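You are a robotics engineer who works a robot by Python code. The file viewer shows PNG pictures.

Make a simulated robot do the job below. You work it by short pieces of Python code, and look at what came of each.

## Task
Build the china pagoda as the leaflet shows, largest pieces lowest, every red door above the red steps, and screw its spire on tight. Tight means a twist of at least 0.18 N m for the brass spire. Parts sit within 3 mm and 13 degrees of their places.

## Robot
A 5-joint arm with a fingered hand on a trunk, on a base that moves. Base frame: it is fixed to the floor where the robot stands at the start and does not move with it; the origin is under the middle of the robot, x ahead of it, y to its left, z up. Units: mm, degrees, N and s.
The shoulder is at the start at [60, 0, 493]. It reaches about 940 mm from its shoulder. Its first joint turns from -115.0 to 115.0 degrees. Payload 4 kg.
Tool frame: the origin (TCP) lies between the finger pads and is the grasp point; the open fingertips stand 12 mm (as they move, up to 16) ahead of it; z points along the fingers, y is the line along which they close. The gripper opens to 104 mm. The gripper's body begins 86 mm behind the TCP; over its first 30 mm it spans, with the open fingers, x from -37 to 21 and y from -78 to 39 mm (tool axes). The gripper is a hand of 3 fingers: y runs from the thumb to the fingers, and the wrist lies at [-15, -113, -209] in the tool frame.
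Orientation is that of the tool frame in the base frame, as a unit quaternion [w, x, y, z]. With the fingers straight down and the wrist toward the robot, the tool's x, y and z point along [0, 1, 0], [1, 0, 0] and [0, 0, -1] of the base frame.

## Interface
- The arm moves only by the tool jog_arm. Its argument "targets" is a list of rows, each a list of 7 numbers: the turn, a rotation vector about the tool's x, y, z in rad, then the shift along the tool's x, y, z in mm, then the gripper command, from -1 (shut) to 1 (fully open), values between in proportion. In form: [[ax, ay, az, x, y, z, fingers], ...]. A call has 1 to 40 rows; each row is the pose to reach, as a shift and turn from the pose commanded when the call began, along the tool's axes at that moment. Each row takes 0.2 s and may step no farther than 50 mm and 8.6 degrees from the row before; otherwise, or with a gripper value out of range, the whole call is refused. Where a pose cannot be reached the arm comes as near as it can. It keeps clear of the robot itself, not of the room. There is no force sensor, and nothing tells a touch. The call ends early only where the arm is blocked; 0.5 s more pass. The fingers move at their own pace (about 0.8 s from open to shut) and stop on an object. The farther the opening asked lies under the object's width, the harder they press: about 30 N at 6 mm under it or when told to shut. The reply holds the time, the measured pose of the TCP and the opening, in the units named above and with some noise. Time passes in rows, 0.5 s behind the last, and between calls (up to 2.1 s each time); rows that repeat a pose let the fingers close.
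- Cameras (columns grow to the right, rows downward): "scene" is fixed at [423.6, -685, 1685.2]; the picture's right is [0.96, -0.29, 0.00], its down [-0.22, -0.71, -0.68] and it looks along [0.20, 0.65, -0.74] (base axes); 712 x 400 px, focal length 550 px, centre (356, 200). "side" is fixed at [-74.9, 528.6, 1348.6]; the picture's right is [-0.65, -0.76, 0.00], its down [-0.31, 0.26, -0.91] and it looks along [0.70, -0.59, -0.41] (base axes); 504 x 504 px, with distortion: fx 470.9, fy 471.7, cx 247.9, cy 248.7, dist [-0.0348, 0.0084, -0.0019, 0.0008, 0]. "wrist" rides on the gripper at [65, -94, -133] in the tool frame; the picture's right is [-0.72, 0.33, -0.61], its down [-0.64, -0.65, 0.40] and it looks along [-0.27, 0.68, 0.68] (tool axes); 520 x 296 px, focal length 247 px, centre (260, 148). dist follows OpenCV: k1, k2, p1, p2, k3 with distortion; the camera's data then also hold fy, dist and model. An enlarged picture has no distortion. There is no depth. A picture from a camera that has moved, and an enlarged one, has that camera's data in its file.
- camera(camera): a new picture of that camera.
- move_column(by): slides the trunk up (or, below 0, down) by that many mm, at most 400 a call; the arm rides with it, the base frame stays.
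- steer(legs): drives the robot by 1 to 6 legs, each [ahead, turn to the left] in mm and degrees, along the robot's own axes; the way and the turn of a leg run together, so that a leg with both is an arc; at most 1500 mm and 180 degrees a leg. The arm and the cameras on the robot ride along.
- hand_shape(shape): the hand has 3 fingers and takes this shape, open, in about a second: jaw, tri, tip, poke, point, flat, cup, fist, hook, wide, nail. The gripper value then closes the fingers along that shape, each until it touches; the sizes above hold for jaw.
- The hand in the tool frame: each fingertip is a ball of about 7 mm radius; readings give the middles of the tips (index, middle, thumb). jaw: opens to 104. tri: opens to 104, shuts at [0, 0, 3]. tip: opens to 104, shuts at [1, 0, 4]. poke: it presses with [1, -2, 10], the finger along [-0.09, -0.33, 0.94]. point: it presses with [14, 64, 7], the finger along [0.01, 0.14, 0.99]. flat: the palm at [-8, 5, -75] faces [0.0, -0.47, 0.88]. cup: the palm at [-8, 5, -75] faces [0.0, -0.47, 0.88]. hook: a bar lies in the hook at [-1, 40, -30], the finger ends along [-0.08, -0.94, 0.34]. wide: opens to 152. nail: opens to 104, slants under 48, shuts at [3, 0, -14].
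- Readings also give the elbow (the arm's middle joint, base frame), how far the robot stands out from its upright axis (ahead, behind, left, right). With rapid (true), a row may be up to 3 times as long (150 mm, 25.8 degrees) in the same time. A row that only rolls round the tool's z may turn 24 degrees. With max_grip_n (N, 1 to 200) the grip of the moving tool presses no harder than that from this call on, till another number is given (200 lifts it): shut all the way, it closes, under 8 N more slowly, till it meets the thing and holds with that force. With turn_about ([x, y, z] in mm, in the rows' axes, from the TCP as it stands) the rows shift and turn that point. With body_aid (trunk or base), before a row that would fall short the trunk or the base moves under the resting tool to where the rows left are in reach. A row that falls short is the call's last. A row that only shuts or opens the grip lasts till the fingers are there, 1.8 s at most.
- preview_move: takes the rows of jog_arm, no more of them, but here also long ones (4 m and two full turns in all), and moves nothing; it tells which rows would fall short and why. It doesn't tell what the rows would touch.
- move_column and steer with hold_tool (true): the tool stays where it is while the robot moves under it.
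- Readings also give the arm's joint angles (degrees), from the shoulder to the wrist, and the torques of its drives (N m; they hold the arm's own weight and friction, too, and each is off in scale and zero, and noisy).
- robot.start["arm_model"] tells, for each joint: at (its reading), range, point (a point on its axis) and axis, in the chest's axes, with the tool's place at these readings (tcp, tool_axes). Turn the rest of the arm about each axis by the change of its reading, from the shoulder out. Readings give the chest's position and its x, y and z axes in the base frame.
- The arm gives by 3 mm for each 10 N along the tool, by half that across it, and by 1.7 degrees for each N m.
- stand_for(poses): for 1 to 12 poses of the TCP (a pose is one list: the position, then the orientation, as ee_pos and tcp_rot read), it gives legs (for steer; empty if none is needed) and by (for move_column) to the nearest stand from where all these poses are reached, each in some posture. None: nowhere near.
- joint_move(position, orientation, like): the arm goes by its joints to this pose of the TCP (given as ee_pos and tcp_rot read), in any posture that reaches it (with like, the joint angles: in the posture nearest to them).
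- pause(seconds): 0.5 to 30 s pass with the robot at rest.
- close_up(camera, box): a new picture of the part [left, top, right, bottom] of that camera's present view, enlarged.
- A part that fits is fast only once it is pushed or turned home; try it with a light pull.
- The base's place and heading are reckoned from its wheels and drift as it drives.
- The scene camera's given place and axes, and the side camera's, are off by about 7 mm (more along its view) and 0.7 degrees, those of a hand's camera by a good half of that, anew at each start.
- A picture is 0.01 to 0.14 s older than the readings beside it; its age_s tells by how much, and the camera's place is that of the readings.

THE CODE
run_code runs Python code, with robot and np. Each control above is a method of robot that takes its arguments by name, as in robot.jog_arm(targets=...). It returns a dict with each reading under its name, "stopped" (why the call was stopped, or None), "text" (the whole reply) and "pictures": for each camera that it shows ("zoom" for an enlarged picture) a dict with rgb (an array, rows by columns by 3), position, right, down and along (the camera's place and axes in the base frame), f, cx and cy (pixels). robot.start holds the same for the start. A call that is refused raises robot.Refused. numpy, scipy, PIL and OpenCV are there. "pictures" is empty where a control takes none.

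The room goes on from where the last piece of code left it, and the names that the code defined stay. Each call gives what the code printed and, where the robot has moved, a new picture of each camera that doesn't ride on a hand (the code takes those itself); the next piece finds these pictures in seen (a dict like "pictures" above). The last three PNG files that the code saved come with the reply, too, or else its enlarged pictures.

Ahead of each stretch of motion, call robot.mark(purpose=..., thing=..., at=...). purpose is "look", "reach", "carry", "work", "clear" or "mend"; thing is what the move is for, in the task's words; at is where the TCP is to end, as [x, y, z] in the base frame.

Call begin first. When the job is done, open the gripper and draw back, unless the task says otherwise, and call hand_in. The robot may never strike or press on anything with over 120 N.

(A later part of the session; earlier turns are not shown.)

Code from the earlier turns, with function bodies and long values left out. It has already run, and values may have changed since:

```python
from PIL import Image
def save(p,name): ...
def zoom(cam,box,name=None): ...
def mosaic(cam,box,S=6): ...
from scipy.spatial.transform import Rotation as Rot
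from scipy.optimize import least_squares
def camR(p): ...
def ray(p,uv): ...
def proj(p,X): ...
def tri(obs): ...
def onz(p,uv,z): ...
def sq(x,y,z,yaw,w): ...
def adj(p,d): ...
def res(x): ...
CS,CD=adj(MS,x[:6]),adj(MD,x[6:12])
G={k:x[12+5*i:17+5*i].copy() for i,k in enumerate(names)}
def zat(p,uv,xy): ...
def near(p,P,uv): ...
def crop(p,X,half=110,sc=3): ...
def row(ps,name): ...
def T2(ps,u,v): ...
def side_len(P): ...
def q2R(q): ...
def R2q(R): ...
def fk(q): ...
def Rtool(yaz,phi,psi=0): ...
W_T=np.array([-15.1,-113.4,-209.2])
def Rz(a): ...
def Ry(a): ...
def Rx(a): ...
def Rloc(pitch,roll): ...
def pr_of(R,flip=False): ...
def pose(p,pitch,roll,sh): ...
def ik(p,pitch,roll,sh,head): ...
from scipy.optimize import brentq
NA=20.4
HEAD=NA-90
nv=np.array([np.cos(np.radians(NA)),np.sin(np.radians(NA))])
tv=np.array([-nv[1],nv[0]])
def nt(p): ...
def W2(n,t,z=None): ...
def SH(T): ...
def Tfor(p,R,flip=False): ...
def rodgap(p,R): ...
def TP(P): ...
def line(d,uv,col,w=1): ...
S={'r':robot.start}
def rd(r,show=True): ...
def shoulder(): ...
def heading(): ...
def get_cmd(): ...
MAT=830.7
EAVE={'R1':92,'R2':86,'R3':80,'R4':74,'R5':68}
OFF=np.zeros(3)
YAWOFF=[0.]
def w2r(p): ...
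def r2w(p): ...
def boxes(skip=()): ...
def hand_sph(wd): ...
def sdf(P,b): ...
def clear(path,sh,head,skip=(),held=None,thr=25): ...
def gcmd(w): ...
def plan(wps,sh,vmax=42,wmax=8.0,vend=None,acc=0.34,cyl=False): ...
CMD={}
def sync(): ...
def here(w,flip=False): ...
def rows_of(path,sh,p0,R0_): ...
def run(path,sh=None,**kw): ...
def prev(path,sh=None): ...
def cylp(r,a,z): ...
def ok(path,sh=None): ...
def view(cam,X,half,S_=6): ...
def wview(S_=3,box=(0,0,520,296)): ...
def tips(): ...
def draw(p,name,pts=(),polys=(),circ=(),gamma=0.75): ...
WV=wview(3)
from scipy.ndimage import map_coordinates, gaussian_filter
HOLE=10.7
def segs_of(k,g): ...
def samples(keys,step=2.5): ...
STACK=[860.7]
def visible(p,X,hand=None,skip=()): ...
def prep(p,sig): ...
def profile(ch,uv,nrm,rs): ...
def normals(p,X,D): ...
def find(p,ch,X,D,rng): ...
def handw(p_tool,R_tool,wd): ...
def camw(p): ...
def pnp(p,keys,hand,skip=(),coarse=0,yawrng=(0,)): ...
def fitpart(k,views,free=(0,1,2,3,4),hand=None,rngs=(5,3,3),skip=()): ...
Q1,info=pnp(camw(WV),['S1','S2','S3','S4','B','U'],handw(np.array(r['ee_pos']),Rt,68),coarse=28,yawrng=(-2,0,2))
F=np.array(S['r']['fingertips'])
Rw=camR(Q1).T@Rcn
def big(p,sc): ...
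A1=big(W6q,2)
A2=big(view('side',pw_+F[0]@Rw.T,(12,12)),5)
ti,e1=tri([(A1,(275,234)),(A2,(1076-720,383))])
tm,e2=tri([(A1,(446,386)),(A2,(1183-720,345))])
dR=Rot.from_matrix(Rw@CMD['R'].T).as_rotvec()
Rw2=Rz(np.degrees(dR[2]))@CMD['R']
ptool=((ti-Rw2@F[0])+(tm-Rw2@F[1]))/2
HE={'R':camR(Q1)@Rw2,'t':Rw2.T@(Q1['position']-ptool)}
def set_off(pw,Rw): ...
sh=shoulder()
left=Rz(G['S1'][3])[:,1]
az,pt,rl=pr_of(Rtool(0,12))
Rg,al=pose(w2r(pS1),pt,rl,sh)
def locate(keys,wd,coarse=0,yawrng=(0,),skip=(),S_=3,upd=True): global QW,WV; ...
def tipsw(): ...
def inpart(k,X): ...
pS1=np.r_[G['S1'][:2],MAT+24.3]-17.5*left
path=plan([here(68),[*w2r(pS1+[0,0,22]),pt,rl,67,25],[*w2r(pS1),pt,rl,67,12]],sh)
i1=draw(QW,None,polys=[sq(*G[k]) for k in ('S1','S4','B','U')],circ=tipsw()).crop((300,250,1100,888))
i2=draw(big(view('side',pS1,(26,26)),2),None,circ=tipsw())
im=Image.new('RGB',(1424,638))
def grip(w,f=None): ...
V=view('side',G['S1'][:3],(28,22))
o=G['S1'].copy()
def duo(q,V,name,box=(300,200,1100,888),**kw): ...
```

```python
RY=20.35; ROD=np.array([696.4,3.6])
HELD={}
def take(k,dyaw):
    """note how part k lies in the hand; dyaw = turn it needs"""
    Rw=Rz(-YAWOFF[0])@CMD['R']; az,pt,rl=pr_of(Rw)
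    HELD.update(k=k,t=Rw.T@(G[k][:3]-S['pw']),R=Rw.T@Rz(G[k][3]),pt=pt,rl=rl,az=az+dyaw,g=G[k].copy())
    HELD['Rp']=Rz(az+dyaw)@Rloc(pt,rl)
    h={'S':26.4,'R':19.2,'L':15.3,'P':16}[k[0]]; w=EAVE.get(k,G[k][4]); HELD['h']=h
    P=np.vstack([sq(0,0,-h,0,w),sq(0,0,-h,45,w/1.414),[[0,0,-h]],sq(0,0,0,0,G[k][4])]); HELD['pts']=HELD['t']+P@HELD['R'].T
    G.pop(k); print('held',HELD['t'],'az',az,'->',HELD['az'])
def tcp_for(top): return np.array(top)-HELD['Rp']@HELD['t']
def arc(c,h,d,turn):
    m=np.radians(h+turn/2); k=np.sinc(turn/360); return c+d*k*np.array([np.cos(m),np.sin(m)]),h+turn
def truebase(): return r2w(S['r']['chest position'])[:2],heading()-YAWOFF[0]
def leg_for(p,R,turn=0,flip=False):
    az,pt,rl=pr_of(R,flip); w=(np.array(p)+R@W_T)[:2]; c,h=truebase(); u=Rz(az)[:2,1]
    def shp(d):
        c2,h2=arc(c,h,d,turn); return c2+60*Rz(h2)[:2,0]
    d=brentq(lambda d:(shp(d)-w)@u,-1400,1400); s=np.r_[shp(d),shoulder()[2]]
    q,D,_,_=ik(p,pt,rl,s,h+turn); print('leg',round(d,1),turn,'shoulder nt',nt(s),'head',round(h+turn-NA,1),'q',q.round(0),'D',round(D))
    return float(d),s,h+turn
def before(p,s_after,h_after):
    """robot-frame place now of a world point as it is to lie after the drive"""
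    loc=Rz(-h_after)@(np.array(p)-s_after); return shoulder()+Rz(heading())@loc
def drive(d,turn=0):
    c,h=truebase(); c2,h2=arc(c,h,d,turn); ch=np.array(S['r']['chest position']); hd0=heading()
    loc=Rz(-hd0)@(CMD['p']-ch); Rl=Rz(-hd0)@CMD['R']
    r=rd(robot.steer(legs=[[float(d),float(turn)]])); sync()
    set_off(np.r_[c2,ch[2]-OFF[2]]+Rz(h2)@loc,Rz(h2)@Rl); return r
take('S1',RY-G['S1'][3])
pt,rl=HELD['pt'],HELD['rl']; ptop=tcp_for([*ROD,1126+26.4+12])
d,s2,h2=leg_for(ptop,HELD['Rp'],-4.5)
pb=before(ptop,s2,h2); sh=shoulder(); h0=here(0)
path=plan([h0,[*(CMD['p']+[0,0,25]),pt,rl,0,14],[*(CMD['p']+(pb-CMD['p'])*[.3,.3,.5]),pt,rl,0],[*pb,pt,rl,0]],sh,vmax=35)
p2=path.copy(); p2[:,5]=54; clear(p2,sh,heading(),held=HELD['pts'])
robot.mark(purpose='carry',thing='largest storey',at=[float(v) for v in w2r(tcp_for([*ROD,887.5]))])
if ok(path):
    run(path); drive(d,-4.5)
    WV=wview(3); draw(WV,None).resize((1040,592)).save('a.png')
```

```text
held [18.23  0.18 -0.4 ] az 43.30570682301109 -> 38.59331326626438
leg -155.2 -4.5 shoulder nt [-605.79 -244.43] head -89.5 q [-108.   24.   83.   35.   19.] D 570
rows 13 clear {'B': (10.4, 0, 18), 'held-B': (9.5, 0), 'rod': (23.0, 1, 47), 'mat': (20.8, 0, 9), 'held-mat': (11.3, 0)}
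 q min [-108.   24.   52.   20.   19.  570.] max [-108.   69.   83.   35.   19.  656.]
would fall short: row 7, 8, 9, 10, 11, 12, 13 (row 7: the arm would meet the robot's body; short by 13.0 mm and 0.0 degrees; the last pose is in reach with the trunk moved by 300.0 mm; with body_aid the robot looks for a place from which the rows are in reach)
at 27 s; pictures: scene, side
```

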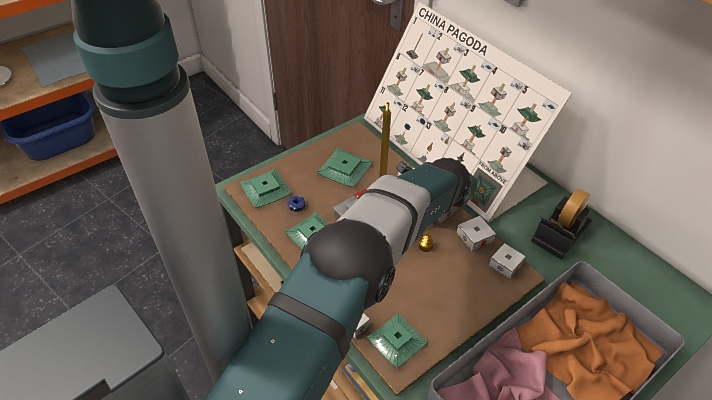

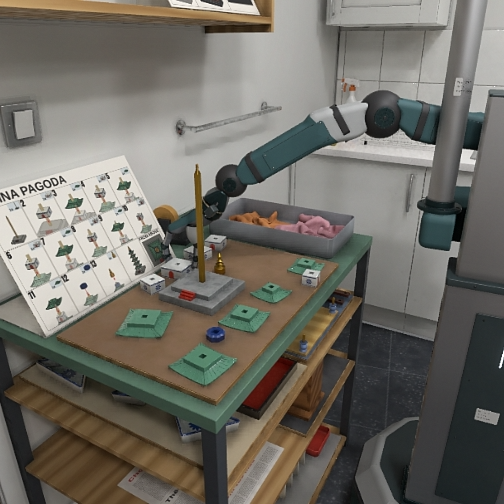

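```python
def test(pend,pt_=None,rl_=None,via=None):
    W=[here(0)]+([via] if via is not None else [])+[[*pend,pt if pt_ is None else pt_,rl if rl_ is None else rl_,0]]
    P=plan(W,sh,vmax=46,wmax=8.4,acc=1)
    t=robot.preview_move(targets=rows_of(P[:40],sh,CMD['p'],CMD['R']))['text'].split('\n')[0]
    if t.startswith('every'): return 'ok',ik(P[-1,:3],P[-1,3],P[-1,4],sh,heading())[0].round(0)
    i=int(t.split('(row ')[1].split(':')[0])-1
    return t.split(': ')[2][:40],ik(P[i,:3],P[i,3],P[i,4],sh,heading())[0].round(0)
rr=np.linalg.norm((pb-sh)[:2]); a_=np.degrees(np.arctan2(*(pb-sh)[1::-1]))
for da in (2,4,6,9,12,16,20,30):
    print(da,test(cylp(rr,a_-da,pb[2]),via=[*cylp(760,a_-da,900),pt,rl,0]),test(cylp(480,a_-da,1200),via=[*cylp(760,a_-da,900),pt,rl,0]))
```

```text
2 ("the arm would meet the robot's body; sho", array([-104.,   42.,   76.,   23.,   19.])) ('ok', array([-105.,   -5.,  113.,   34.,   19.]))
4 ("the arm would meet the robot's body; sho", array([-104.,   24.,   83.,   35.,   19.])) ('ok', array([-103.,   -5.,  113.,   34.,   19.]))
6 ('ok', array([-102.,   24.,   83.,   35.,   19.])) ('ok', array([-101.,   -5.,  113.,   34.,   19.]))
9 ('ok', array([-99.,  24.,  83.,  35.,  19.])) ('ok', array([-98.,  -5., 113.,  34.,  19.]))
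12 ('ok', array([-96.,  24.,  83.,  35.,  19.])) ('ok', array([-95.,  -5., 113.,  34.,  19.]))
16 ('ok', array([-92.,  24.,  83.,  35.,  19.])) ('ok', array([-91.,  -5., 113.,  34.,  19.]))
20 ('ok', array([-88.,  24.,  83.,  35.,  19.])) ('ok', array([-87.,  -5., 113.,  34.,  19.]))
30 ('ok', array([-78.,  24.,  83.,  35.,  19.])) ('ok', array([-77.,  -5., 113.,  34.,  19.]))
at 27 s; pictures: scene, side
```

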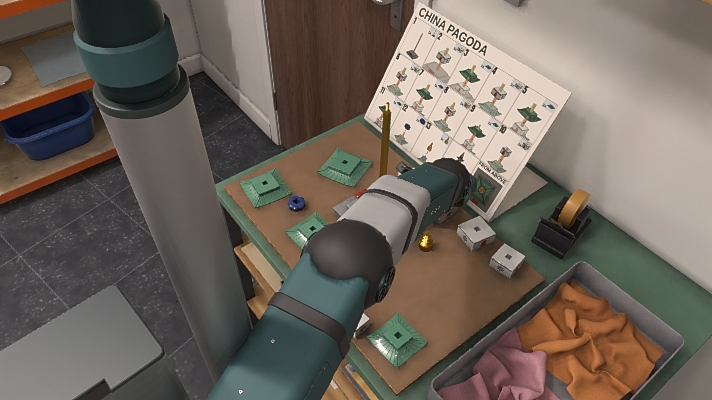

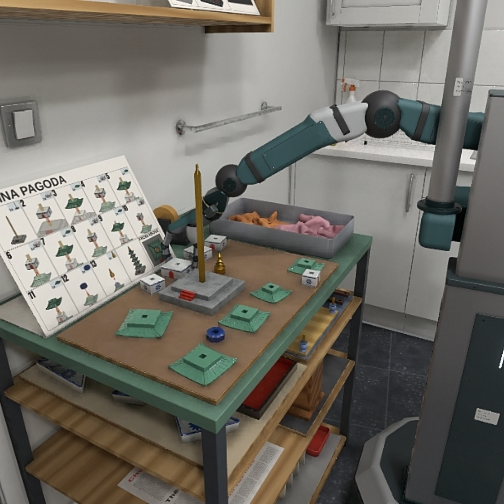

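```python
d,s2,h2=leg_for(ptop,HELD['Rp'],4.0)
pb=before(ptop,s2,h2); sh=shoulder(); h0=here(0)
path=plan([h0,[*(CMD['p']+[0,0,30]),pt,rl,0,14],[*(CMD['p']+(pb-CMD['p'])*[.62,.72,.36]),pt,rl,0],[*pb,pt,rl,0]],sh,vmax=35)
p2=path.copy(); p2[:,5]=54; clear(p2,sh,heading(),held=HELD['pts'])
if ok(path):
    run(path); drive(d,4.0)
    WV=wview(3); draw(WV,None).resize((1040,592)).save('a.png')
```

```text
leg -154.6 4.0 shoulder nt [-608.32 -245.26] head -81.0 q [-99.  24.  82.  35.  19.] D 573
rows 14 clear {'B': (10.7, 0, 18), 'held-B': (9.5, 0), 'rod': (23.0, 1, 47), 'mat': (21.3, 0, 9), 'held-mat': (11.8, 0)}
 q min [-108.   24.   52.   13.   19.  549.] max [-99.  69.  89.  35.  19. 656.]
every row is in reach
t 30.7 stop None ee [810.0, -171.6, 1158.8] w 51.3 q [-99.4, 24.6, 81.9, 34.9, 19.4] tq [-0.01, -17.7, -12.31, -1.07, 0.05] base [273.8, -529.0, -62.5] chest z 1132.6
t 32.6 stop None ee [709.9, -1.3, 1159.6] w 51.3 q [-99.4, 24.6, 81.7, 34.9, 19.4] tq [-0.29, -17.9, -12.11, -0.99, 0.1] base [196.8, -393.4, -59.1] chest z 1132.9
at 33 s; pictures: scene, side, a.png
```

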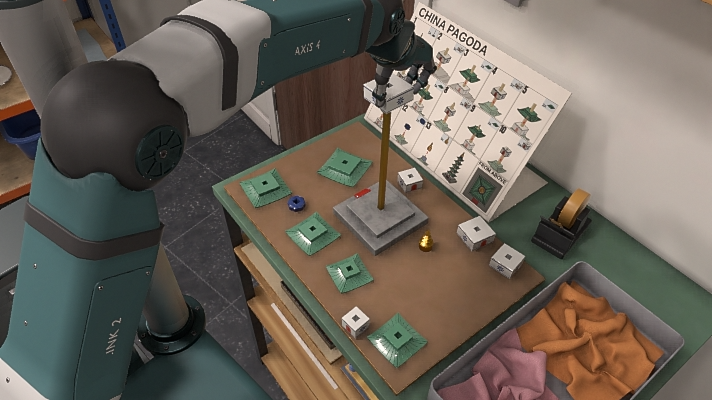

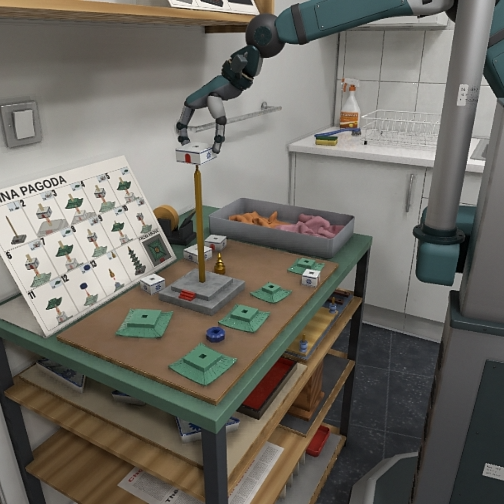

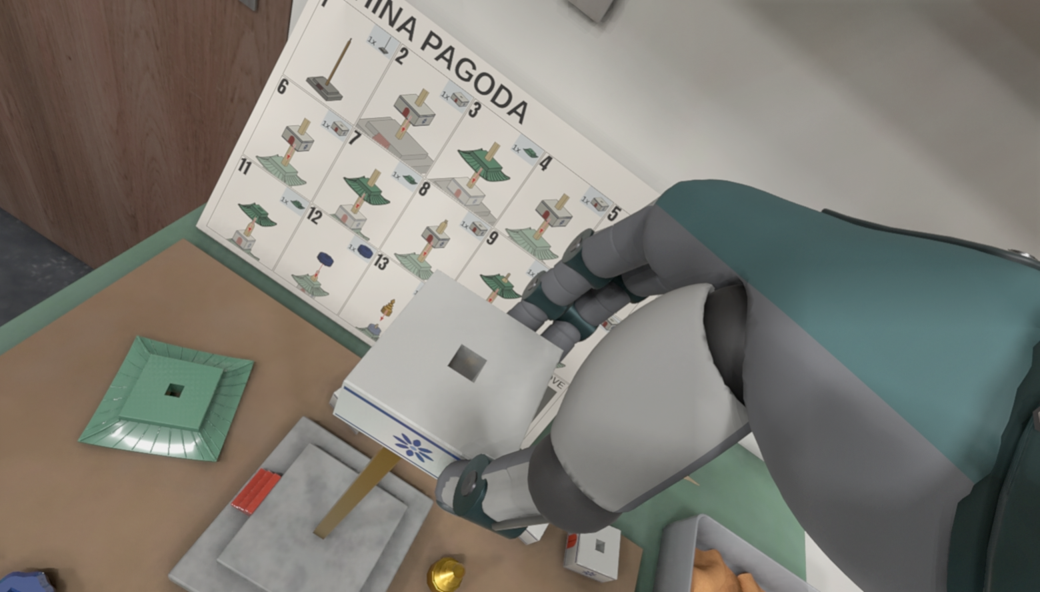

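```python
def held_edges(k,w):
    """edges in the part frame (origin top centre): A,B,weight,normals of the two faces"""
    E=[]; up=np.array([0,0,1.]); P=sq(0,0,0,0,w); h=26.3 if k[0]=='S' else 7
    N=[(P[i]+P[(i+1)%4])/np.linalg.norm(P[i]+P[(i+1)%4]) for i in range(4)]
    if k[0] in 'SR':
        for i in range(4):
            A,B=P[i],P[(i+1)%4]; E.append((A,B,.7,[up,N[i]]))
            if k[0]=='S': E.append((A-up*h,B-up*h,.7,[-up,N[i]])); E.append((A,A-up*h,.7,[N[i],N[i-1]]))
    P=sq(0,0,0,0,HOLE if k[0]!='L' else 13.2)
    for i in range(4): E.append((P[i],P[(i+1)%4],1.5,[up,up]))
    return E
def fit6(k,w,p0,R0_,views,hand,coarse=0,rngs=(8,5,3,3),tiltsig=2.):
    E=held_edges(k,w); X=[];D=[];Wt=[];N=[]
    for A,B,wt,n in E:
        l=np.linalg.norm(B-A)
        for s in np.linspace(.15,.85,max(6,int(l/2.5))): X.append(A+(B-A)*s);D.append((B-A)/l);Wt.append(wt);N.append(n)
    X,D,Wt,N=map(np.array,(X,D,Wt,N))
    def PR(d): return p0+d[:3],Rot.from_rotvec(np.radians(d[3:])).as_matrix()@R0_
    def vis(p,c,R):
        Y=c+X@R.T; to=np.array(p['position'])-Y; to/=np.linalg.norm(to,axis=1)[:,None]
        f=np.einsum('ikj,ij->ik',N@R.T,to); hd=None if hand is None else np.c_[hand[:,:3]+(c-p0),hand[:,3]]
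        return (f.max(1)>.12)&visible(p,Y,hd),f.min(1)<0
    d=np.zeros(6)
    if coarse:
        T=[]
        for p in views:
            ch=prep(p,2.5); v,_=vis(p,p0,R0_); _,nr=normals(p,p0+X[v]@R0_.T,D[v]@R0_.T)
            T.append((p,v,nr,np.stack([np.gradient(c,axis=1) for c in ch],-1),np.stack([np.gradient(c,axis=0) for c in ch],-1)))
        best=(-1,)
        for dz in (-2,0,2):
            for dx in np.arange(-coarse,coarse+.1,.8):
                for dy in np.arange(-coarse,coarse+.1,.8):
                    s=0
                    for p,v,nr,gx,gy in T:
                        uv=proj(p,p0+[dx,dy,dz]+X[v]@R0_.T).astype(int); i=uv[:,1].clip(0,gx.shape[0]-1); j=uv[:,0].clip(0,gx.shape[1]-1)
                        s+=(np.minimum(np.linalg.norm(gx[i,j]*nr[:,:1]+gy[i,j]*nr[:,1:],axis=1),6)*Wt[v]).sum()
                    if s>best[0]: best=(s,dx,dy,dz)
        d[:3]=best[1:]
    chs=[prep(p,1.0) for p in views]
    for rng in rngs:
        c,R=PR(d); obs=[]
        for p,ch in zip(views,chs):
            v,sil=vis(p,c,R); m,nr,g=find(p,ch,c+X@R.T,D@R.T,rng); v&=g
            wt=Wt*np.where(sil|(Wt>1),1,.35); obs.append((p,v,m[v],nr[v],wt[v]))
        def f(d):
            c,R=PR(d); return np.concatenate([((proj(p,c+X[v]@R.T)-m)*nr).sum(1)*wt for p,v,m,nr,wt in obs]+[d[3:5]/tiltsig,d[:3]/30])
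        s=least_squares(f,d,loss='soft_l1',f_scale=.6); d=s.x
    c,R=PR(d); tilt=np.degrees(R[:2,2]); yaw=np.degrees(np.arctan2(R[1,0],R[0,0]))
    print('fit6 n',[int(o[1].sum()) for o in obs],'med %.2f'%np.median(np.abs(s.fun)),'top',c,'lean',tilt,'yaw %.2f'%yaw)
    return c,R
def wire(k,w,c,R): return [c+np.array([A,B])@R.T for A,B,_,_ in held_edges(k,w)]
def trio(vs,name,**kw):
    ims=[draw(v,None,**kw) for v in vs]; im=Image.new('RGB',(sum(i.width for i in ims),max(i.height for i in ims))); x0=0
    for i in ims: im.paste(i,(x0,0)); x0+=i.width
    im.save(name)
def held_guess():
    pw=r2w(CMD['p']); Rw=Rz(-YAWOFF[0])@CMD['R']; return pw+Rw@HELD['t'],Rw@HELD['R'],pw,Rw
locate(['R1','B','U','S3','rod'],54,coarse=10,yawrng=(-1,0,1))
c0,R0_,pw,Rw=held_guess(); print(c0)
VS=view('scene',c0-[0,0,20],(34,34)); VD=view('side',c0-[0,0,20],(34,34))
c,R=fit6('S1',58.2,c0,R0_,[VS,VD],handw(pw,Rw,54),coarse=6)
c2,R2=fit6('S1',58.2,c0,R0_,[QW],handw(pw,Rw,54),coarse=3)
trio([big(VS,2),big(VD,2)],'a.png',polys=wire('S1',58.2,c,R),pts=[[*ROD,1125.6]])
```

```text
pnp {'n': 518, 'of': 521, 'med': 0.26, 'inl': 0.99} tool w [ 704.98  -11.94 1158.82] shift [1.76 0.84 0.36] rot [0.41 0.49 0.07]
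[ 698.13    4.44 1163.  ]
fit6 n [125, 163] med 0.51 top [ 696.8     3.66 1160.55] lean [0.13 2.29] yaw 20.11
fit6 n [114] med 0.16 top [ 698.18    4.52 1161.06] lean [-0.38  3.19] yaw 20.55
at 33 s; pictures: a.png
```

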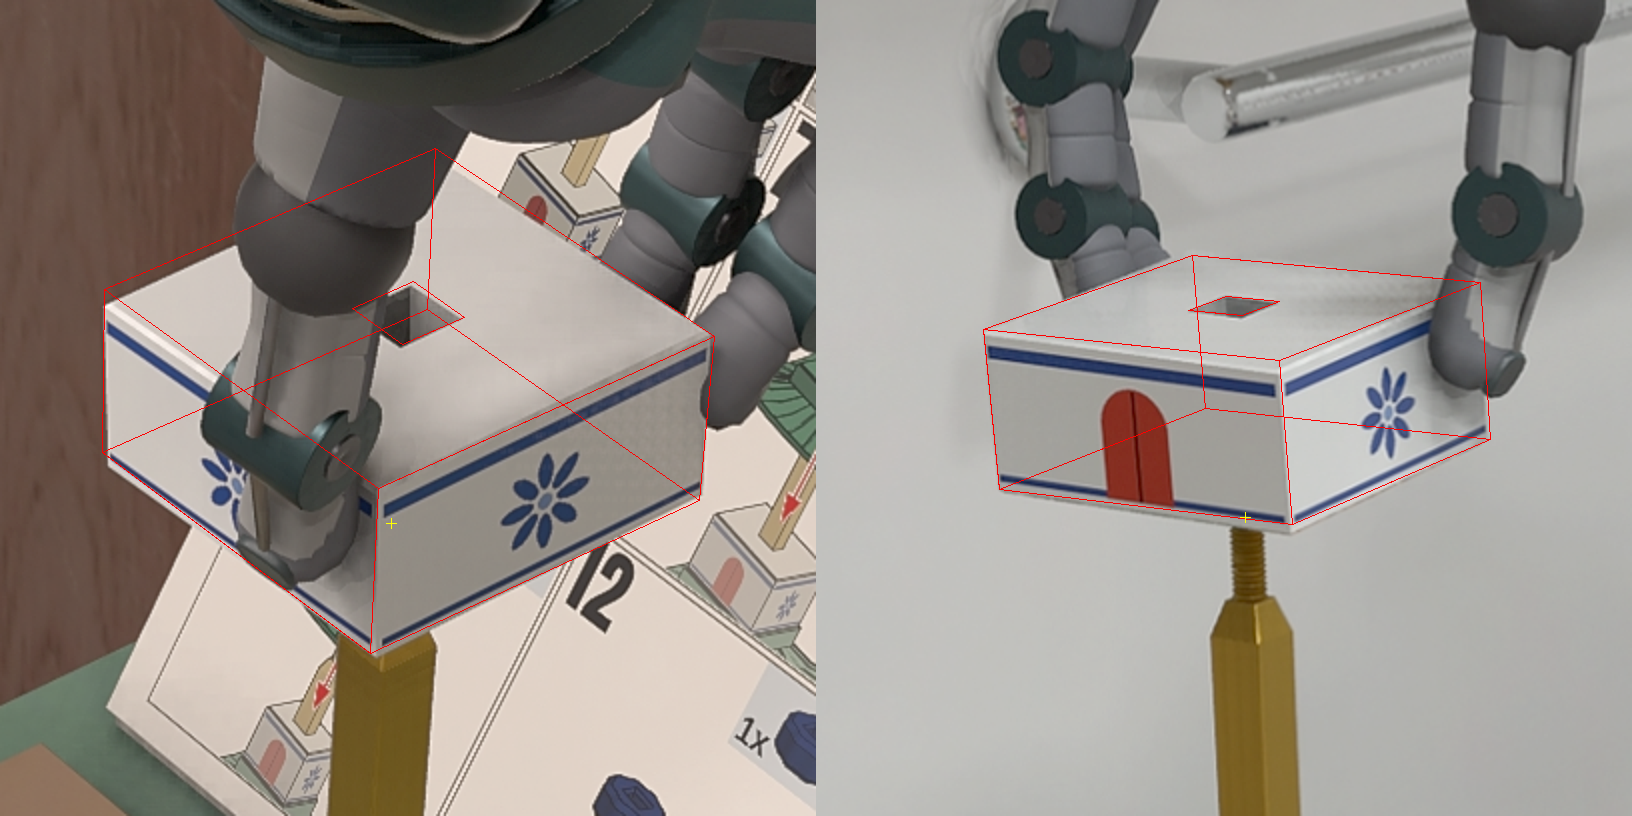

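```python
def blue(p):
    im=p['rgb'].astype(np.float32); return gaussian_filter((im[...,2]-(im[...,0]+im[...,1])/2)/(im.sum(2)/3+30),.7)
def band_find(p,bl,X,D,rng):
    uv,nr=normals(p,X,D); rs=np.arange(-rng,rng+.01,.25); P=uv[:,None,:]+nr[:,None,:]*rs[None,:,None]-.5
    I=map_coordinates(bl,[P[...,1],P[...,0]],order=1,mode='nearest'); mx=I.max(1,keepdims=True); mn=np.percentile(I,15,axis=1)[:,None]
    w=np.clip(I-(mx+mn)/2,0,None); c=(w*rs).sum(1)/np.maximum(w.sum(1),1e-9)
    return uv+nr*c[:,None],nr,(mx[:,0]-mn[:,0]>.1)&(mx[:,0]>.1)&(w[:,0]==0)&(w[:,-1]==0)
for k in ('S2','S3','S4','S5'):
    out=[]
    for p in (CS,CD):
        bl=blue(p)
        for dz in (-3.4,-24.5):
            P=sq(G[k][0],G[k][1],G[k][2]+dz,G[k][3],G[k][4]); zs=[]
            for i in range(4):
                A,B=P[i],P[(i+1)%4]; n=(A+B)/2-P.mean(0)
                if n@(p['position']-A)/np.linalg.norm(n)/np.linalg.norm(p['position']-A)<.35: continue
                X=np.array([A+(B-A)*s for s in (.1,.15,.2,.25,.75,.8,.85,.9)]); m,nr,g=band_find(p,bl,X,np.tile((B-A)/np.linalg.norm(B-A),(8,1)),7)
                s=((proj(p,X+[0,0,1])-proj(p,X))*nr).sum(1); zs+=list((dz+((m-proj(p,X))*nr).sum(1)/s)[g])
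            out.append(np.median(zs) if zs else np.nan)
    print(k,G[k][2],np.array(out))
```

```text
S2 857.1193875937755 [ -2.46    nan  -2.93 -23.83]
S3 857.1461151496815 [ -2.96 -23.75  -3.12 -24.08]
S4 857.2475015027012 [ -3.19    nan  -3.09 -24.16]
S5 856.5294030403313 [   nan    nan  -3.13 -24.08]
at 33 s; pictures: none, as the robot has not moved
```

```python
def held_edges(k,w):
    E=[]; up=np.array([0,0,1.]); P=sq(0,0,0,0,w); h=26.6
    N=[(P[i]+P[(i+1)%4])/np.linalg.norm(P[i]+P[(i+1)%4]) for i in range(4)]
    if k[0] in 'SR':
        for i in range(4):
            A,B=P[i],P[(i+1)%4]; E.append((A,B,.7,[up,N[i]]))
            if k[0]=='S':
                E.append((A-up*3.08,B-up*3.08,1.01,[N[i],N[i]])); E.append((A-up*24.05,B-up*24.05,1.01,[N[i],N[i]]))
                a=A*(1-.55/np.linalg.norm(A)); E.append((a-up*3,a-up*24,.7,[N[i],N[i-1]]))
            else: E.append((A-up*.5,A-up*6.5,.7,[N[i],N[i-1]]))
    P=sq(0,0,0,0,HOLE if k[0]!='L' else 13.2)
    for i in range(4): E.append((P[i],P[(i+1)%4],1.5,[up,up]))
    return E
def fit6(k,w,p0,R0_,views,hand,coarse=0,rngs=(8,5,3,3),tiltsig=3.,quiet=False):
    E=held_edges(k,w); X=[];D=[];Wt=[];N=[]
    for A,B,wt,n in E:
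        l=np.linalg.norm(B-A)
        for s in np.linspace(.12,.88,max(6,int(l/2.))): X.append(A+(B-A)*s);D.append((B-A)/l);Wt.append(wt);N.append(n)
    X,D,Wt,N=map(np.array,(X,D,Wt,N)); isb=Wt==1.01; ish=Wt==1.5
    def PR(d): return p0+d[:3],Rot.from_rotvec(np.radians(d[3:])).as_matrix()@R0_
    def vis(p,c,R):
        Y=c+X@R.T; to=np.array(p['position'])-Y; to/=np.linalg.norm(to,axis=1)[:,None]
        f=np.einsum('ikj,ij->ik',N@R.T,to); sil=f.min(1)<0
        v=(f.max(1)>np.where(isb,.3,.12))&visible(p,Y,hand)
        if k[0]=='S': v&=sil|isb|ish
        return v,sil
    d=np.zeros(6); bls=[blue(p) for p in views]
    if coarse:
        T=[]
        for p,bl in zip(views,bls):
            ch=prep(p,2.5); v,_=vis(p,p0,R0_); _,nr=normals(p,p0+X[v]@R0_.T,D[v]@R0_.T)
            T.append((p,v,nr,np.stack([np.gradient(c,axis=1) for c in ch],-1),np.stack([np.gradient(c,axis=0) for c in ch],-1),gaussian_filter(bl,1.5)))
        best=(-1,)
        for dz in (-3,-1.5,0,1.5,3):
            for dx in np.arange(-coarse,coarse+.1,.8):
                for dy in np.arange(-coarse,coarse+.1,.8):
                    s=0
                    for p,v,nr,gx,gy,bl in T:
                        uv=proj(p,p0+[dx,dy,dz]+X[v]@R0_.T).astype(int); i=uv[:,1].clip(0,gx.shape[0]-1); j=uv[:,0].clip(0,gx.shape[1]-1)
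                        s+=(np.where(isb[v],np.clip(bl[i,j]*25,0,6),np.minimum(np.linalg.norm(gx[i,j]*nr[:,:1]+gy[i,j]*nr[:,1:],axis=1),6))*Wt[v]).sum()
                    if s>best[0]: best=(s,dx,dy,dz)
        d[:3]=best[1:]
    chs=[prep(p,1.0) for p in views]
    for rng in rngs:
        c,R=PR(d); obs=[]
        for p,ch,bl in zip(views,chs,bls):
            v,sil=vis(p,c,R); m,nr,g=find(p,ch,c+X@R.T,D@R.T,rng)
            if isb.any(): m[isb],nr[isb],g[isb]=band_find(p,bl,c+X[isb]@R.T,D[isb]@R.T,rng+6)
            v&=g; wt=Wt*np.where(sil|(Wt>1),1,.5); obs.append((p,v,m[v],nr[v],wt[v]))
        def f(d):
            c,R=PR(d); return np.concatenate([((proj(p,c+X[v]@R.T)-m)*nr).sum(1)*wt for p,v,m,nr,wt in obs]+[d[3:5]/tiltsig,d[:3]/30])
        s=least_squares(f,d,loss='soft_l1',f_scale=.6); d=s.x
    c,R=PR(d); tilt=np.degrees([R[:2,2]@nv,R[:2,2]@tv]); yaw=np.degrees(np.arctan2(R[1,0],R[0,0]))
    if not quiet: print('fit6 n',[int(o[1].sum()) for o in obs],'med %.2f'%np.median(np.abs(s.fun)),'top z %.1f'%c[2],'nt',nt(c),'lean nt',tilt,'yaw %.2f'%yaw)
    return c,R
hw=handw(pw,Rw,54)
c,R=fit6('S1',58.2,c-[0,0,1],R,[VS,VD],hw,coarse=2)
c2,R2=fit6('S1',58.2,c2,R2,[QW],hw)
trio([big(VS,2),big(VD,2)],'a.png',polys=wire('S1',58.2,c,R),pts=[[*ROD,1125.6]])
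# rod axis near its top, from the first mosaics
print(nt([696.92,3.19]), nt(np.array([693.83,-3.16])+7.07*np.array([np.cos(np.radians(RY+45)),np.sin(np.radians(RY+45))])))
```

```text
fit6 n [144, 183] med 0.48 top z 1160.1 nt [-0.01 -0.21] lean nt [-0.24  3.47] yaw 20.71
fit6 n [114] med 0.35 top z 1162.2 nt [1.03 0.27] lean nt [0.72 3.02] yaw 20.58
[ 0.34 -0.57] [ 0.24 -0.45]
at 33 s; pictures: a.png
```

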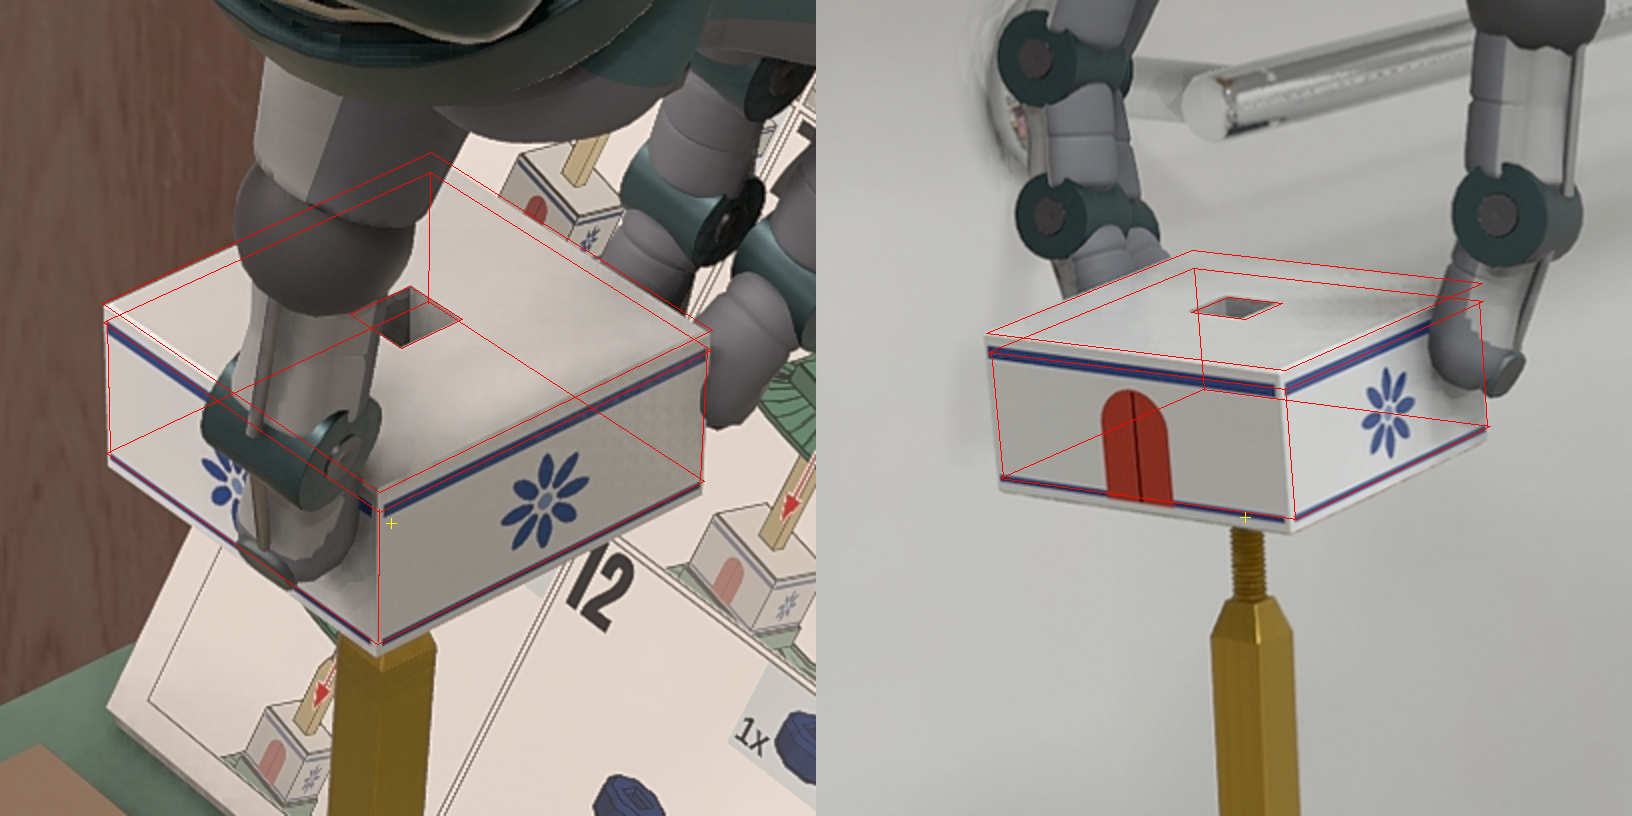

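```python
RT=np.array([0.3,-0.5])   # rod top in n,t
def wv(dn,dt,dz): return Rz(YAWOFF[0])@np.r_[dn*nv+dt*tv,dz]
def look_held(w,wd,coarse=2,c0=None,R0_=None,show=True,half=(30,30),use=('scene','side')):
    g=held_guess(); c0=g[0] if c0 is None else c0; R0_=g[1] if R0_ is None else R0_
    vs=[view(cam,c0-[0,0,15],half) for cam in use]
    c,R=fit6(HELD['k'],w,c0,R0_,vs,handw(g[2],g[3],wd),coarse=coarse)
    if show: trio(vs,'a.png',polys=[c+sq(0,0,0,0,w)@R.T,c+sq(0,0,0,0,HOLE)@R.T])
    return c,R
def rehold(c,R):
    pw=r2w(CMD['p']); Rw=Rz(-YAWOFF[0])@CMD['R']; HELD['t']=Rw.T@(c-pw); HELD['R']=Rw.T@R
rehold(c,R); sh=shoulder(); tq0=S['r']['joint torques']
p0=CMD['p']+wv(0.3,0.4,0)
path=plan([here(0),[*(p0-[0,0,7]),pt,rl,0,7],[*(p0-[0,0,56]),pt,rl,0,7]],sh)
run(path)
c,R=look_held(58.2,54,half=(40,45))
```

```text
t 34.7 stop None ee [709.6, -1.1, 1105.0] w 51.1 q [-99.4, 27.2, 87.1, 27.0, 19.4] tq [-0.47, -17.51, -11.44, -1.23, 0.1] base [196.9, -393.4, -59.1] chest z 1132.9
fit6 n [137, 166] med 0.40 top z 1105.3 nt [ 0.24 -0.37] lean nt [-0.28  1.76] yaw 20.65
at 35 s; pictures: scene, side, a.png
```

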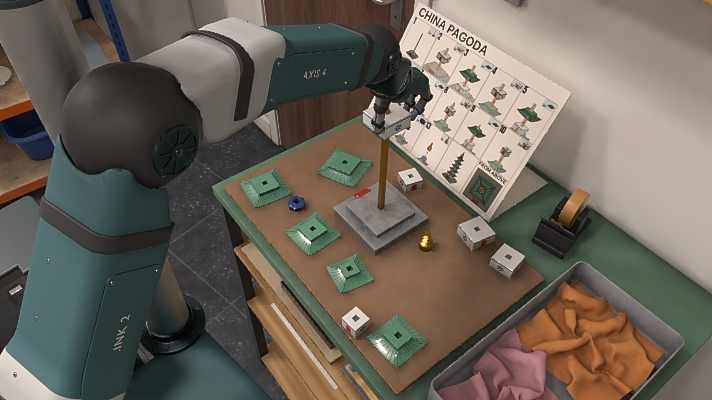

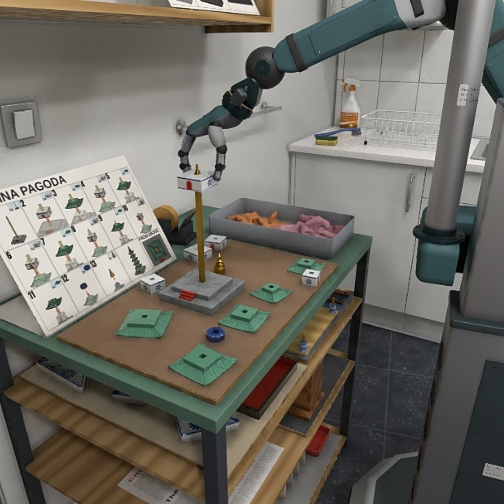

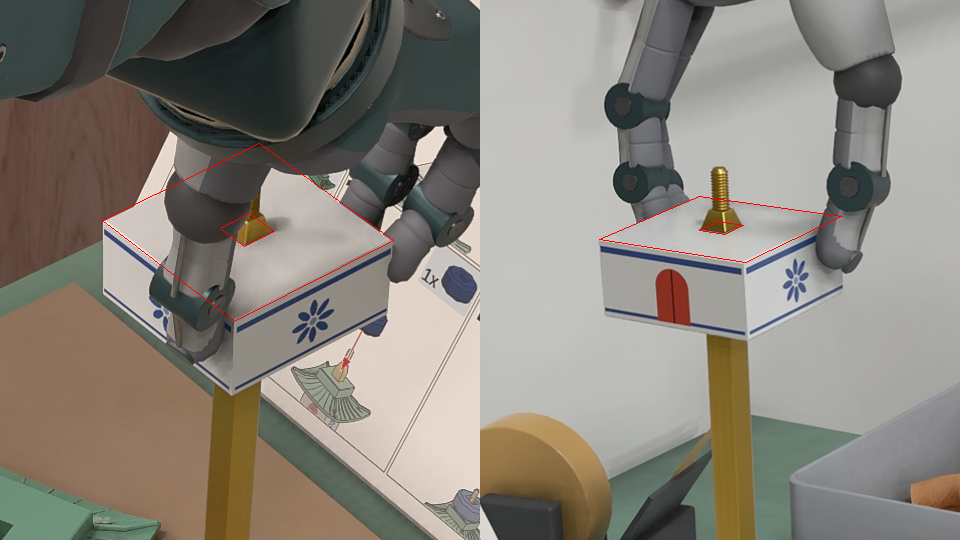

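```python
rehold(c,R)
path=plan([here(0),[*(CMD['p']-[0,0,48]),pt,rl,0,16]],sh); run(path)
WV=wview(2); print('rod tip in tool',(Rz(-YAWOFF[0])@CMD['R']).T@(np.r_[W2(*RT),1126]-r2w(CMD['p'])))
c,R=look_held(58.2,54,show=False)
V=view('side',[*ROD,1125],(40,45))
trio([WV,V],'a.png')
```

```text
t 36.0 stop None ee [709.1, -0.8, 1055.0] w 50.6 q [-99.4, 30.1, 90.7, 20.5, 19.4] tq [-0.29, -17.93, -11.86, -1.1, 0.08] base [196.9, -393.4, -59.1] chest z 1132.9
rod tip in tool [ 31.2   -1.8  -66.13]
fit6 n [105, 165] med 0.35 top z 1057.3 nt [ 0.12 -0.14] lean nt [-0.09  1.41] yaw 20.42
at 36 s; pictures: scene, side, a.png
```

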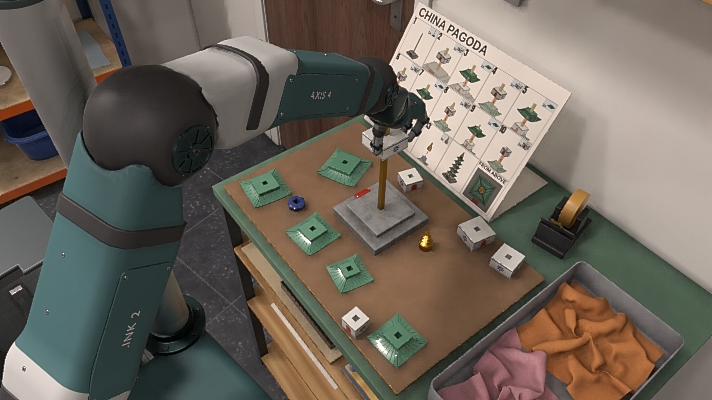

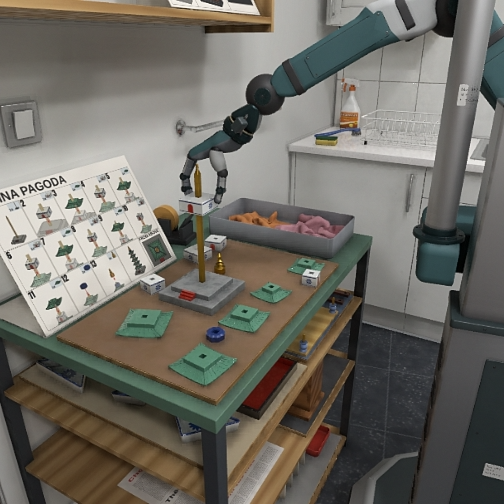

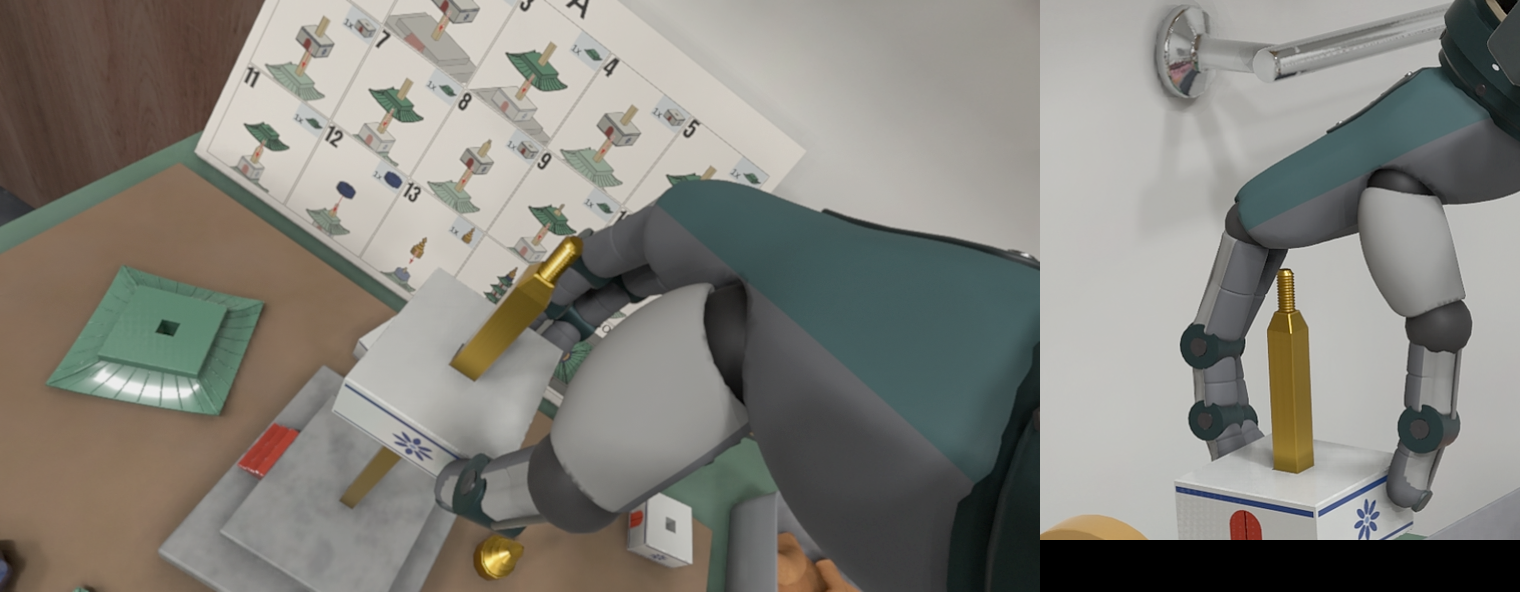

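```python
print(S['r']['fingertips'])
dz=c[2]-(861.2+26.5)
pe=CMD['p']-[0,0,dz]
path=plan([here(0),[*(pe+[0,0,14]),pt,rl,0,22],[*pe,pt,rl,0,5]],sh); run(path); print(S['r']['fingertips'])
rehold(c,R); HELD['t']=HELD['t'] # (pose in hand refreshed below)
c,R=look_held(58.2,54,c0=np.r_[ROD,888],R0_=Rz(RY),half=(45,35))
```

```text
[[5.8, 33.0, 4.4], [-11.2, 32.9, 3.5], [0.3, -34.7, 3.1]]
t 38.5 stop None ee [708.3, -0.7, 887.4] w 50.6 q [-99.4, 46.7, 93.8, 0.9, 19.4] tq [-1.64, -20.1, -9.42, -1.19, 0.15] base [196.9, -393.4, -59.1] chest z 1132.9
[[5.8, 33.0, 4.4], [-11.2, 32.9, 3.5], [-0.6, -34.7, 2.7]]
fit6 n [38, 163] med 0.09 top z 888.7 nt [0.74 0.45] lean nt [-0.03 -0.12] yaw 20.57
at 38 s; pictures: scene, side, a.png
```

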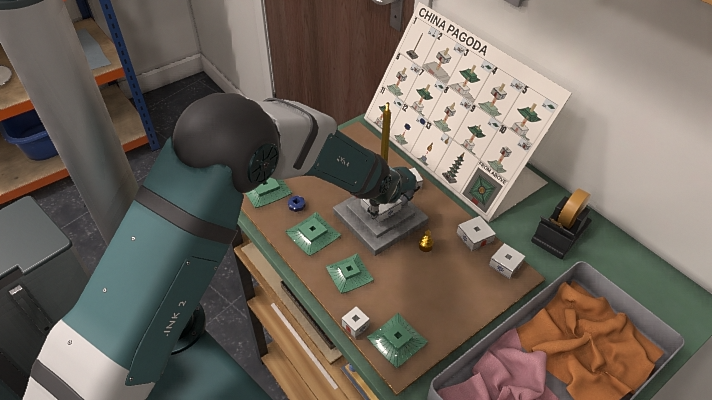

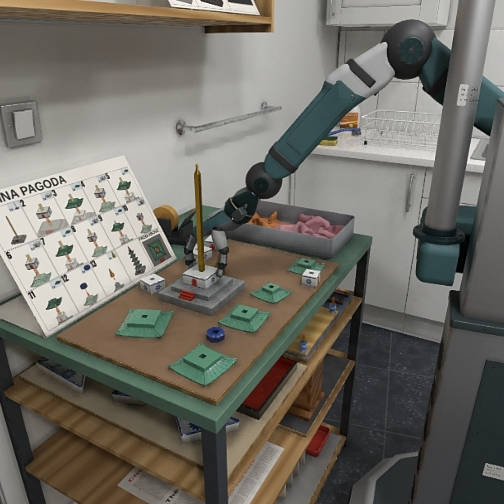

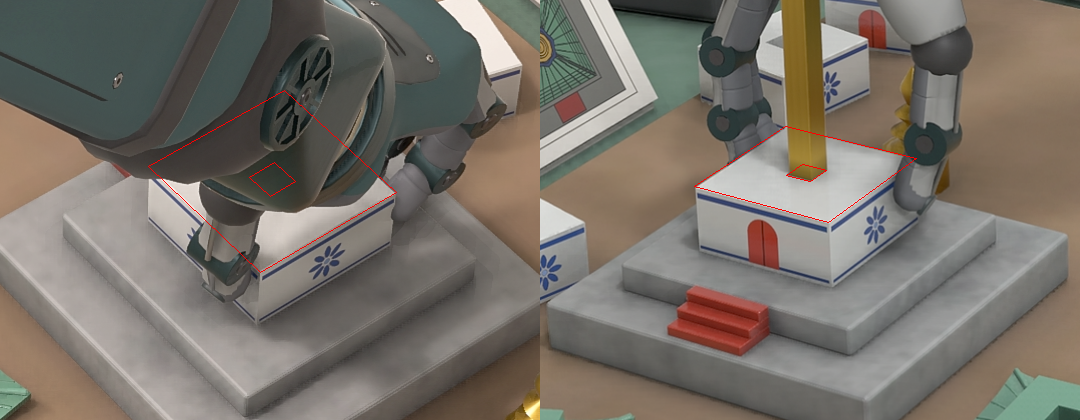

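```python
G['S1']=np.array([*ROD,888.0,RY,58.2]); STACK[0]=888.
NL=-588
def yaz(R): return np.degrees(np.arctan2(R[1,1],R[0,1]))
def phi_for(p,yaw,s,psi=0,lo=-65,hi=65):
    def f(ph):
        az,pt,rl=pr_of(Rtool(0,ph,psi)); return (yaz(pose(p,pt,rl,s)[0])-yaw+180)%360-180
    return brentq(f,lo,hi)
T2,_,_=Tfor([*ROD,1000],Rtool(RY,-32)); print('T2',T2)
P2=W2(-80,-160)
ph2=phi_for([*P2,845],0,SH(T2)) if False else None
_,ptF,rlF=pr_of(Rtool(0,-32)); need=yaz(pose([*P2,845],ptF,rlF,SH(T2))[0]); print('yaw wanted at P2',need-NA)
for T1 in (0,40,80,120):
  for psi in (0,6):
    p1=np.r_[G['S2'][:2],MAT+17]; ph=phi_for(p1,G['S2'][3],SH(T1),psi); _,pt1,rl1=pr_of(Rtool(0,ph,psi))
    q1_,D1,_,_=ik(p1,pt1,rl1,SH(T1),HEAD); p2=np.r_[P2,MAT+17]
    R2_,_=pose(p2,180-pt1,rl1+180,SH(T1)); q2_,D2,_,_=ik(p2,180-pt1,rl1+180,SH(T1),HEAD)
    print(T1,psi,'phi %.1f'%ph,q1_.round(0),round(D1),'|',q2_.round(0),round(D2),'yaw',round((yaz(R2_)-180-NA+180)%360-180,1))
```

```text
T2 432.5835377943947
yaw wanted at P2 -13.179456931332851
0 0 phi -2.2 [-77.  62.  69.  12.  -4.] 615 | [-74.  68.  55.  93. 176.] 650 yaw -13.2
0 6 phi -1.9 [-77.  65.  61.  23.  -4.] 636 | [-74.  63.  65.  83. 176.] 626 yaw -13.2
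40 0 phi -4.3 [-74.  64.  65.  14.  -7.] 625 | [-70.  72.  49.  97. 173.] 663 yaw -14.6
40 6 phi -3.7 [-74.  67.  57.  25.  -7.] 646 | [-70.  65.  60.  86. 173.] 639 yaw -14.6
80 0 phi -6.5 [-71.  66.  61.  16. -11.] 636 | [-66.  77.  39. 102. 169.] 679 yaw -15.9
80 6 phi -5.6 [-71.  69.  52.  28. -11.] 657 | [-66.  69.  52.  90. 169.] 656 yaw -15.9
120 0 phi -8.6 [-68.  68.  56.  18. -14.] 648 | [-62.  90.  12. 116. 166.] 699 yaw -17.1
120 6 phi -7.4 [-68.  73.  45.  31. -14.] 670 | [-62.  74.  42.  96. 166.] 675 yaw -17.0
at 38 s; pictures: none, as the robot has not moved
```

```python
def two_arcs(n,T,hrel):
    c,h=truebase(); goal=W2(n,T); hg=hrel+NA
    def end(z):
        c1,h1=arc(c,h,z[0],z[1]); c2,h2=arc(c1,h1,z[0],hg-h1); return c2+60*Rz(h2)[:2,0]-goal
    z=least_squares(end,[np.sign(nt(c)[1]-60-T)*100,0.]).x; legs=[[float(z[0]),float(z[1])],[float(z[0]),float(hg-h-z[1])]]
    print(legs); return legs,np.r_[goal,shoulder()[2]],hg
def drive_legs(legs):
    c,h=truebase(); ch=np.array(S['r']['chest position']); hd0=heading()
    for d,t in legs: c,h=arc(c,h,d,t)
    loc=Rz(-hd0)@(CMD['p']-ch); Rl=Rz(-hd0)@CMD['R']
    r=rd(robot.steer(legs=legs)); sync()
    set_off(np.r_[c,ch[2]-OFF[2]]+Rz(h)@loc,Rz(h)@Rl); return r
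locate(['B','U','S4','R1','rod'],54); print(nt(truebase()[0]),truebase()[1]-NA)
legs,s2,h2=two_arcs(-598,20,-91)
_,pt1,rl1=pr_of(Rtool(0,-6.2,4)); p1=np.r_[G['S2'][:2],MAT+17.5]
pb=before(p1+[0,0,95],s2,h2); sh=shoulder()
path=plan([here(70),[*(CMD['p']+wv(0,-10,35)),pt,rl,70,25],[*(CMD['p']+wv(10,-110,85)),pt,rl-6,70],[*pb,pt1,rl1,70]],sh)
path=np.vstack([here(64),here(70),path]); clear(path,sh,heading()); print(nt(r2w(pb)))
robot.mark(purpose='clear',thing='largest storey',at=[float(v) for v in pb])
if ok(path):
    run(path)
    robot.mark(purpose='reach',thing='second storey',at=[float(v) for v in w2r(p1)])
    drive_legs(legs)
    locate(['S2','S3','B','U','S1','S4'],70,coarse=24,yawrng=(-2,0,2))
    draw(QW,None,polys=[sq(*G[k]) for k in ('S1','S2','S3','S4','B','U')]).resize((1040,592)).save('a.png')
```

```text
pnp {'n': 459, 'of': 463, 'med': 0.51, 'inl': 0.95} tool w [703.65 -11.54 885.63] shift [-1.46 -0.08  0.43] rot [0.5  0.29 0.08]
[-617.35 -186.98] -81.11633124957876
[[-134.50937393148192, -21.552565430995944], [-134.50937393148192, 11.668896680574722]]
rows 14 clear {'B': (23.7, 0, 9), 'U': (11.4, 0, 9), 'S1': (1.3, 0, 18), 'rod': (11.8, 0, 33)}
 q min [-99.  35.  59.   1. -11. 508.] max [-77.  57.  99.  30.  19. 640.]
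[ 128.05 -293.59]
every row is in reach
t 42.5 stop None ee [931.1, -208.8, 942.7] w 71.2 q [-76.8, 57.2, 59.4, 29.8, -11.1] tq [-0.05, -23.58, -10.64, -0.79, 0.07] base [196.9, -393.4, -59.1] chest z 1132.9
t 45.1 stop None ee [865.0, -71.3, 942.4] w 71.2 q [-76.9, 57.2, 59.2, 30.1, -11.5] tq [0.7, -22.79, -11.08, -0.7, 0.04] base [113.2, -131.3, -68.2] chest z 1133.4
pnp {'n': 168, 'of': 168, 'med': 0.28, 'inl': 0.97} tool w [858.54 -92.26 941.87] shift [-2.77  6.03 -0.46] rot [ 0.61 -0.01  0.37]
at 45 s; pictures: scene, side, a.png
```

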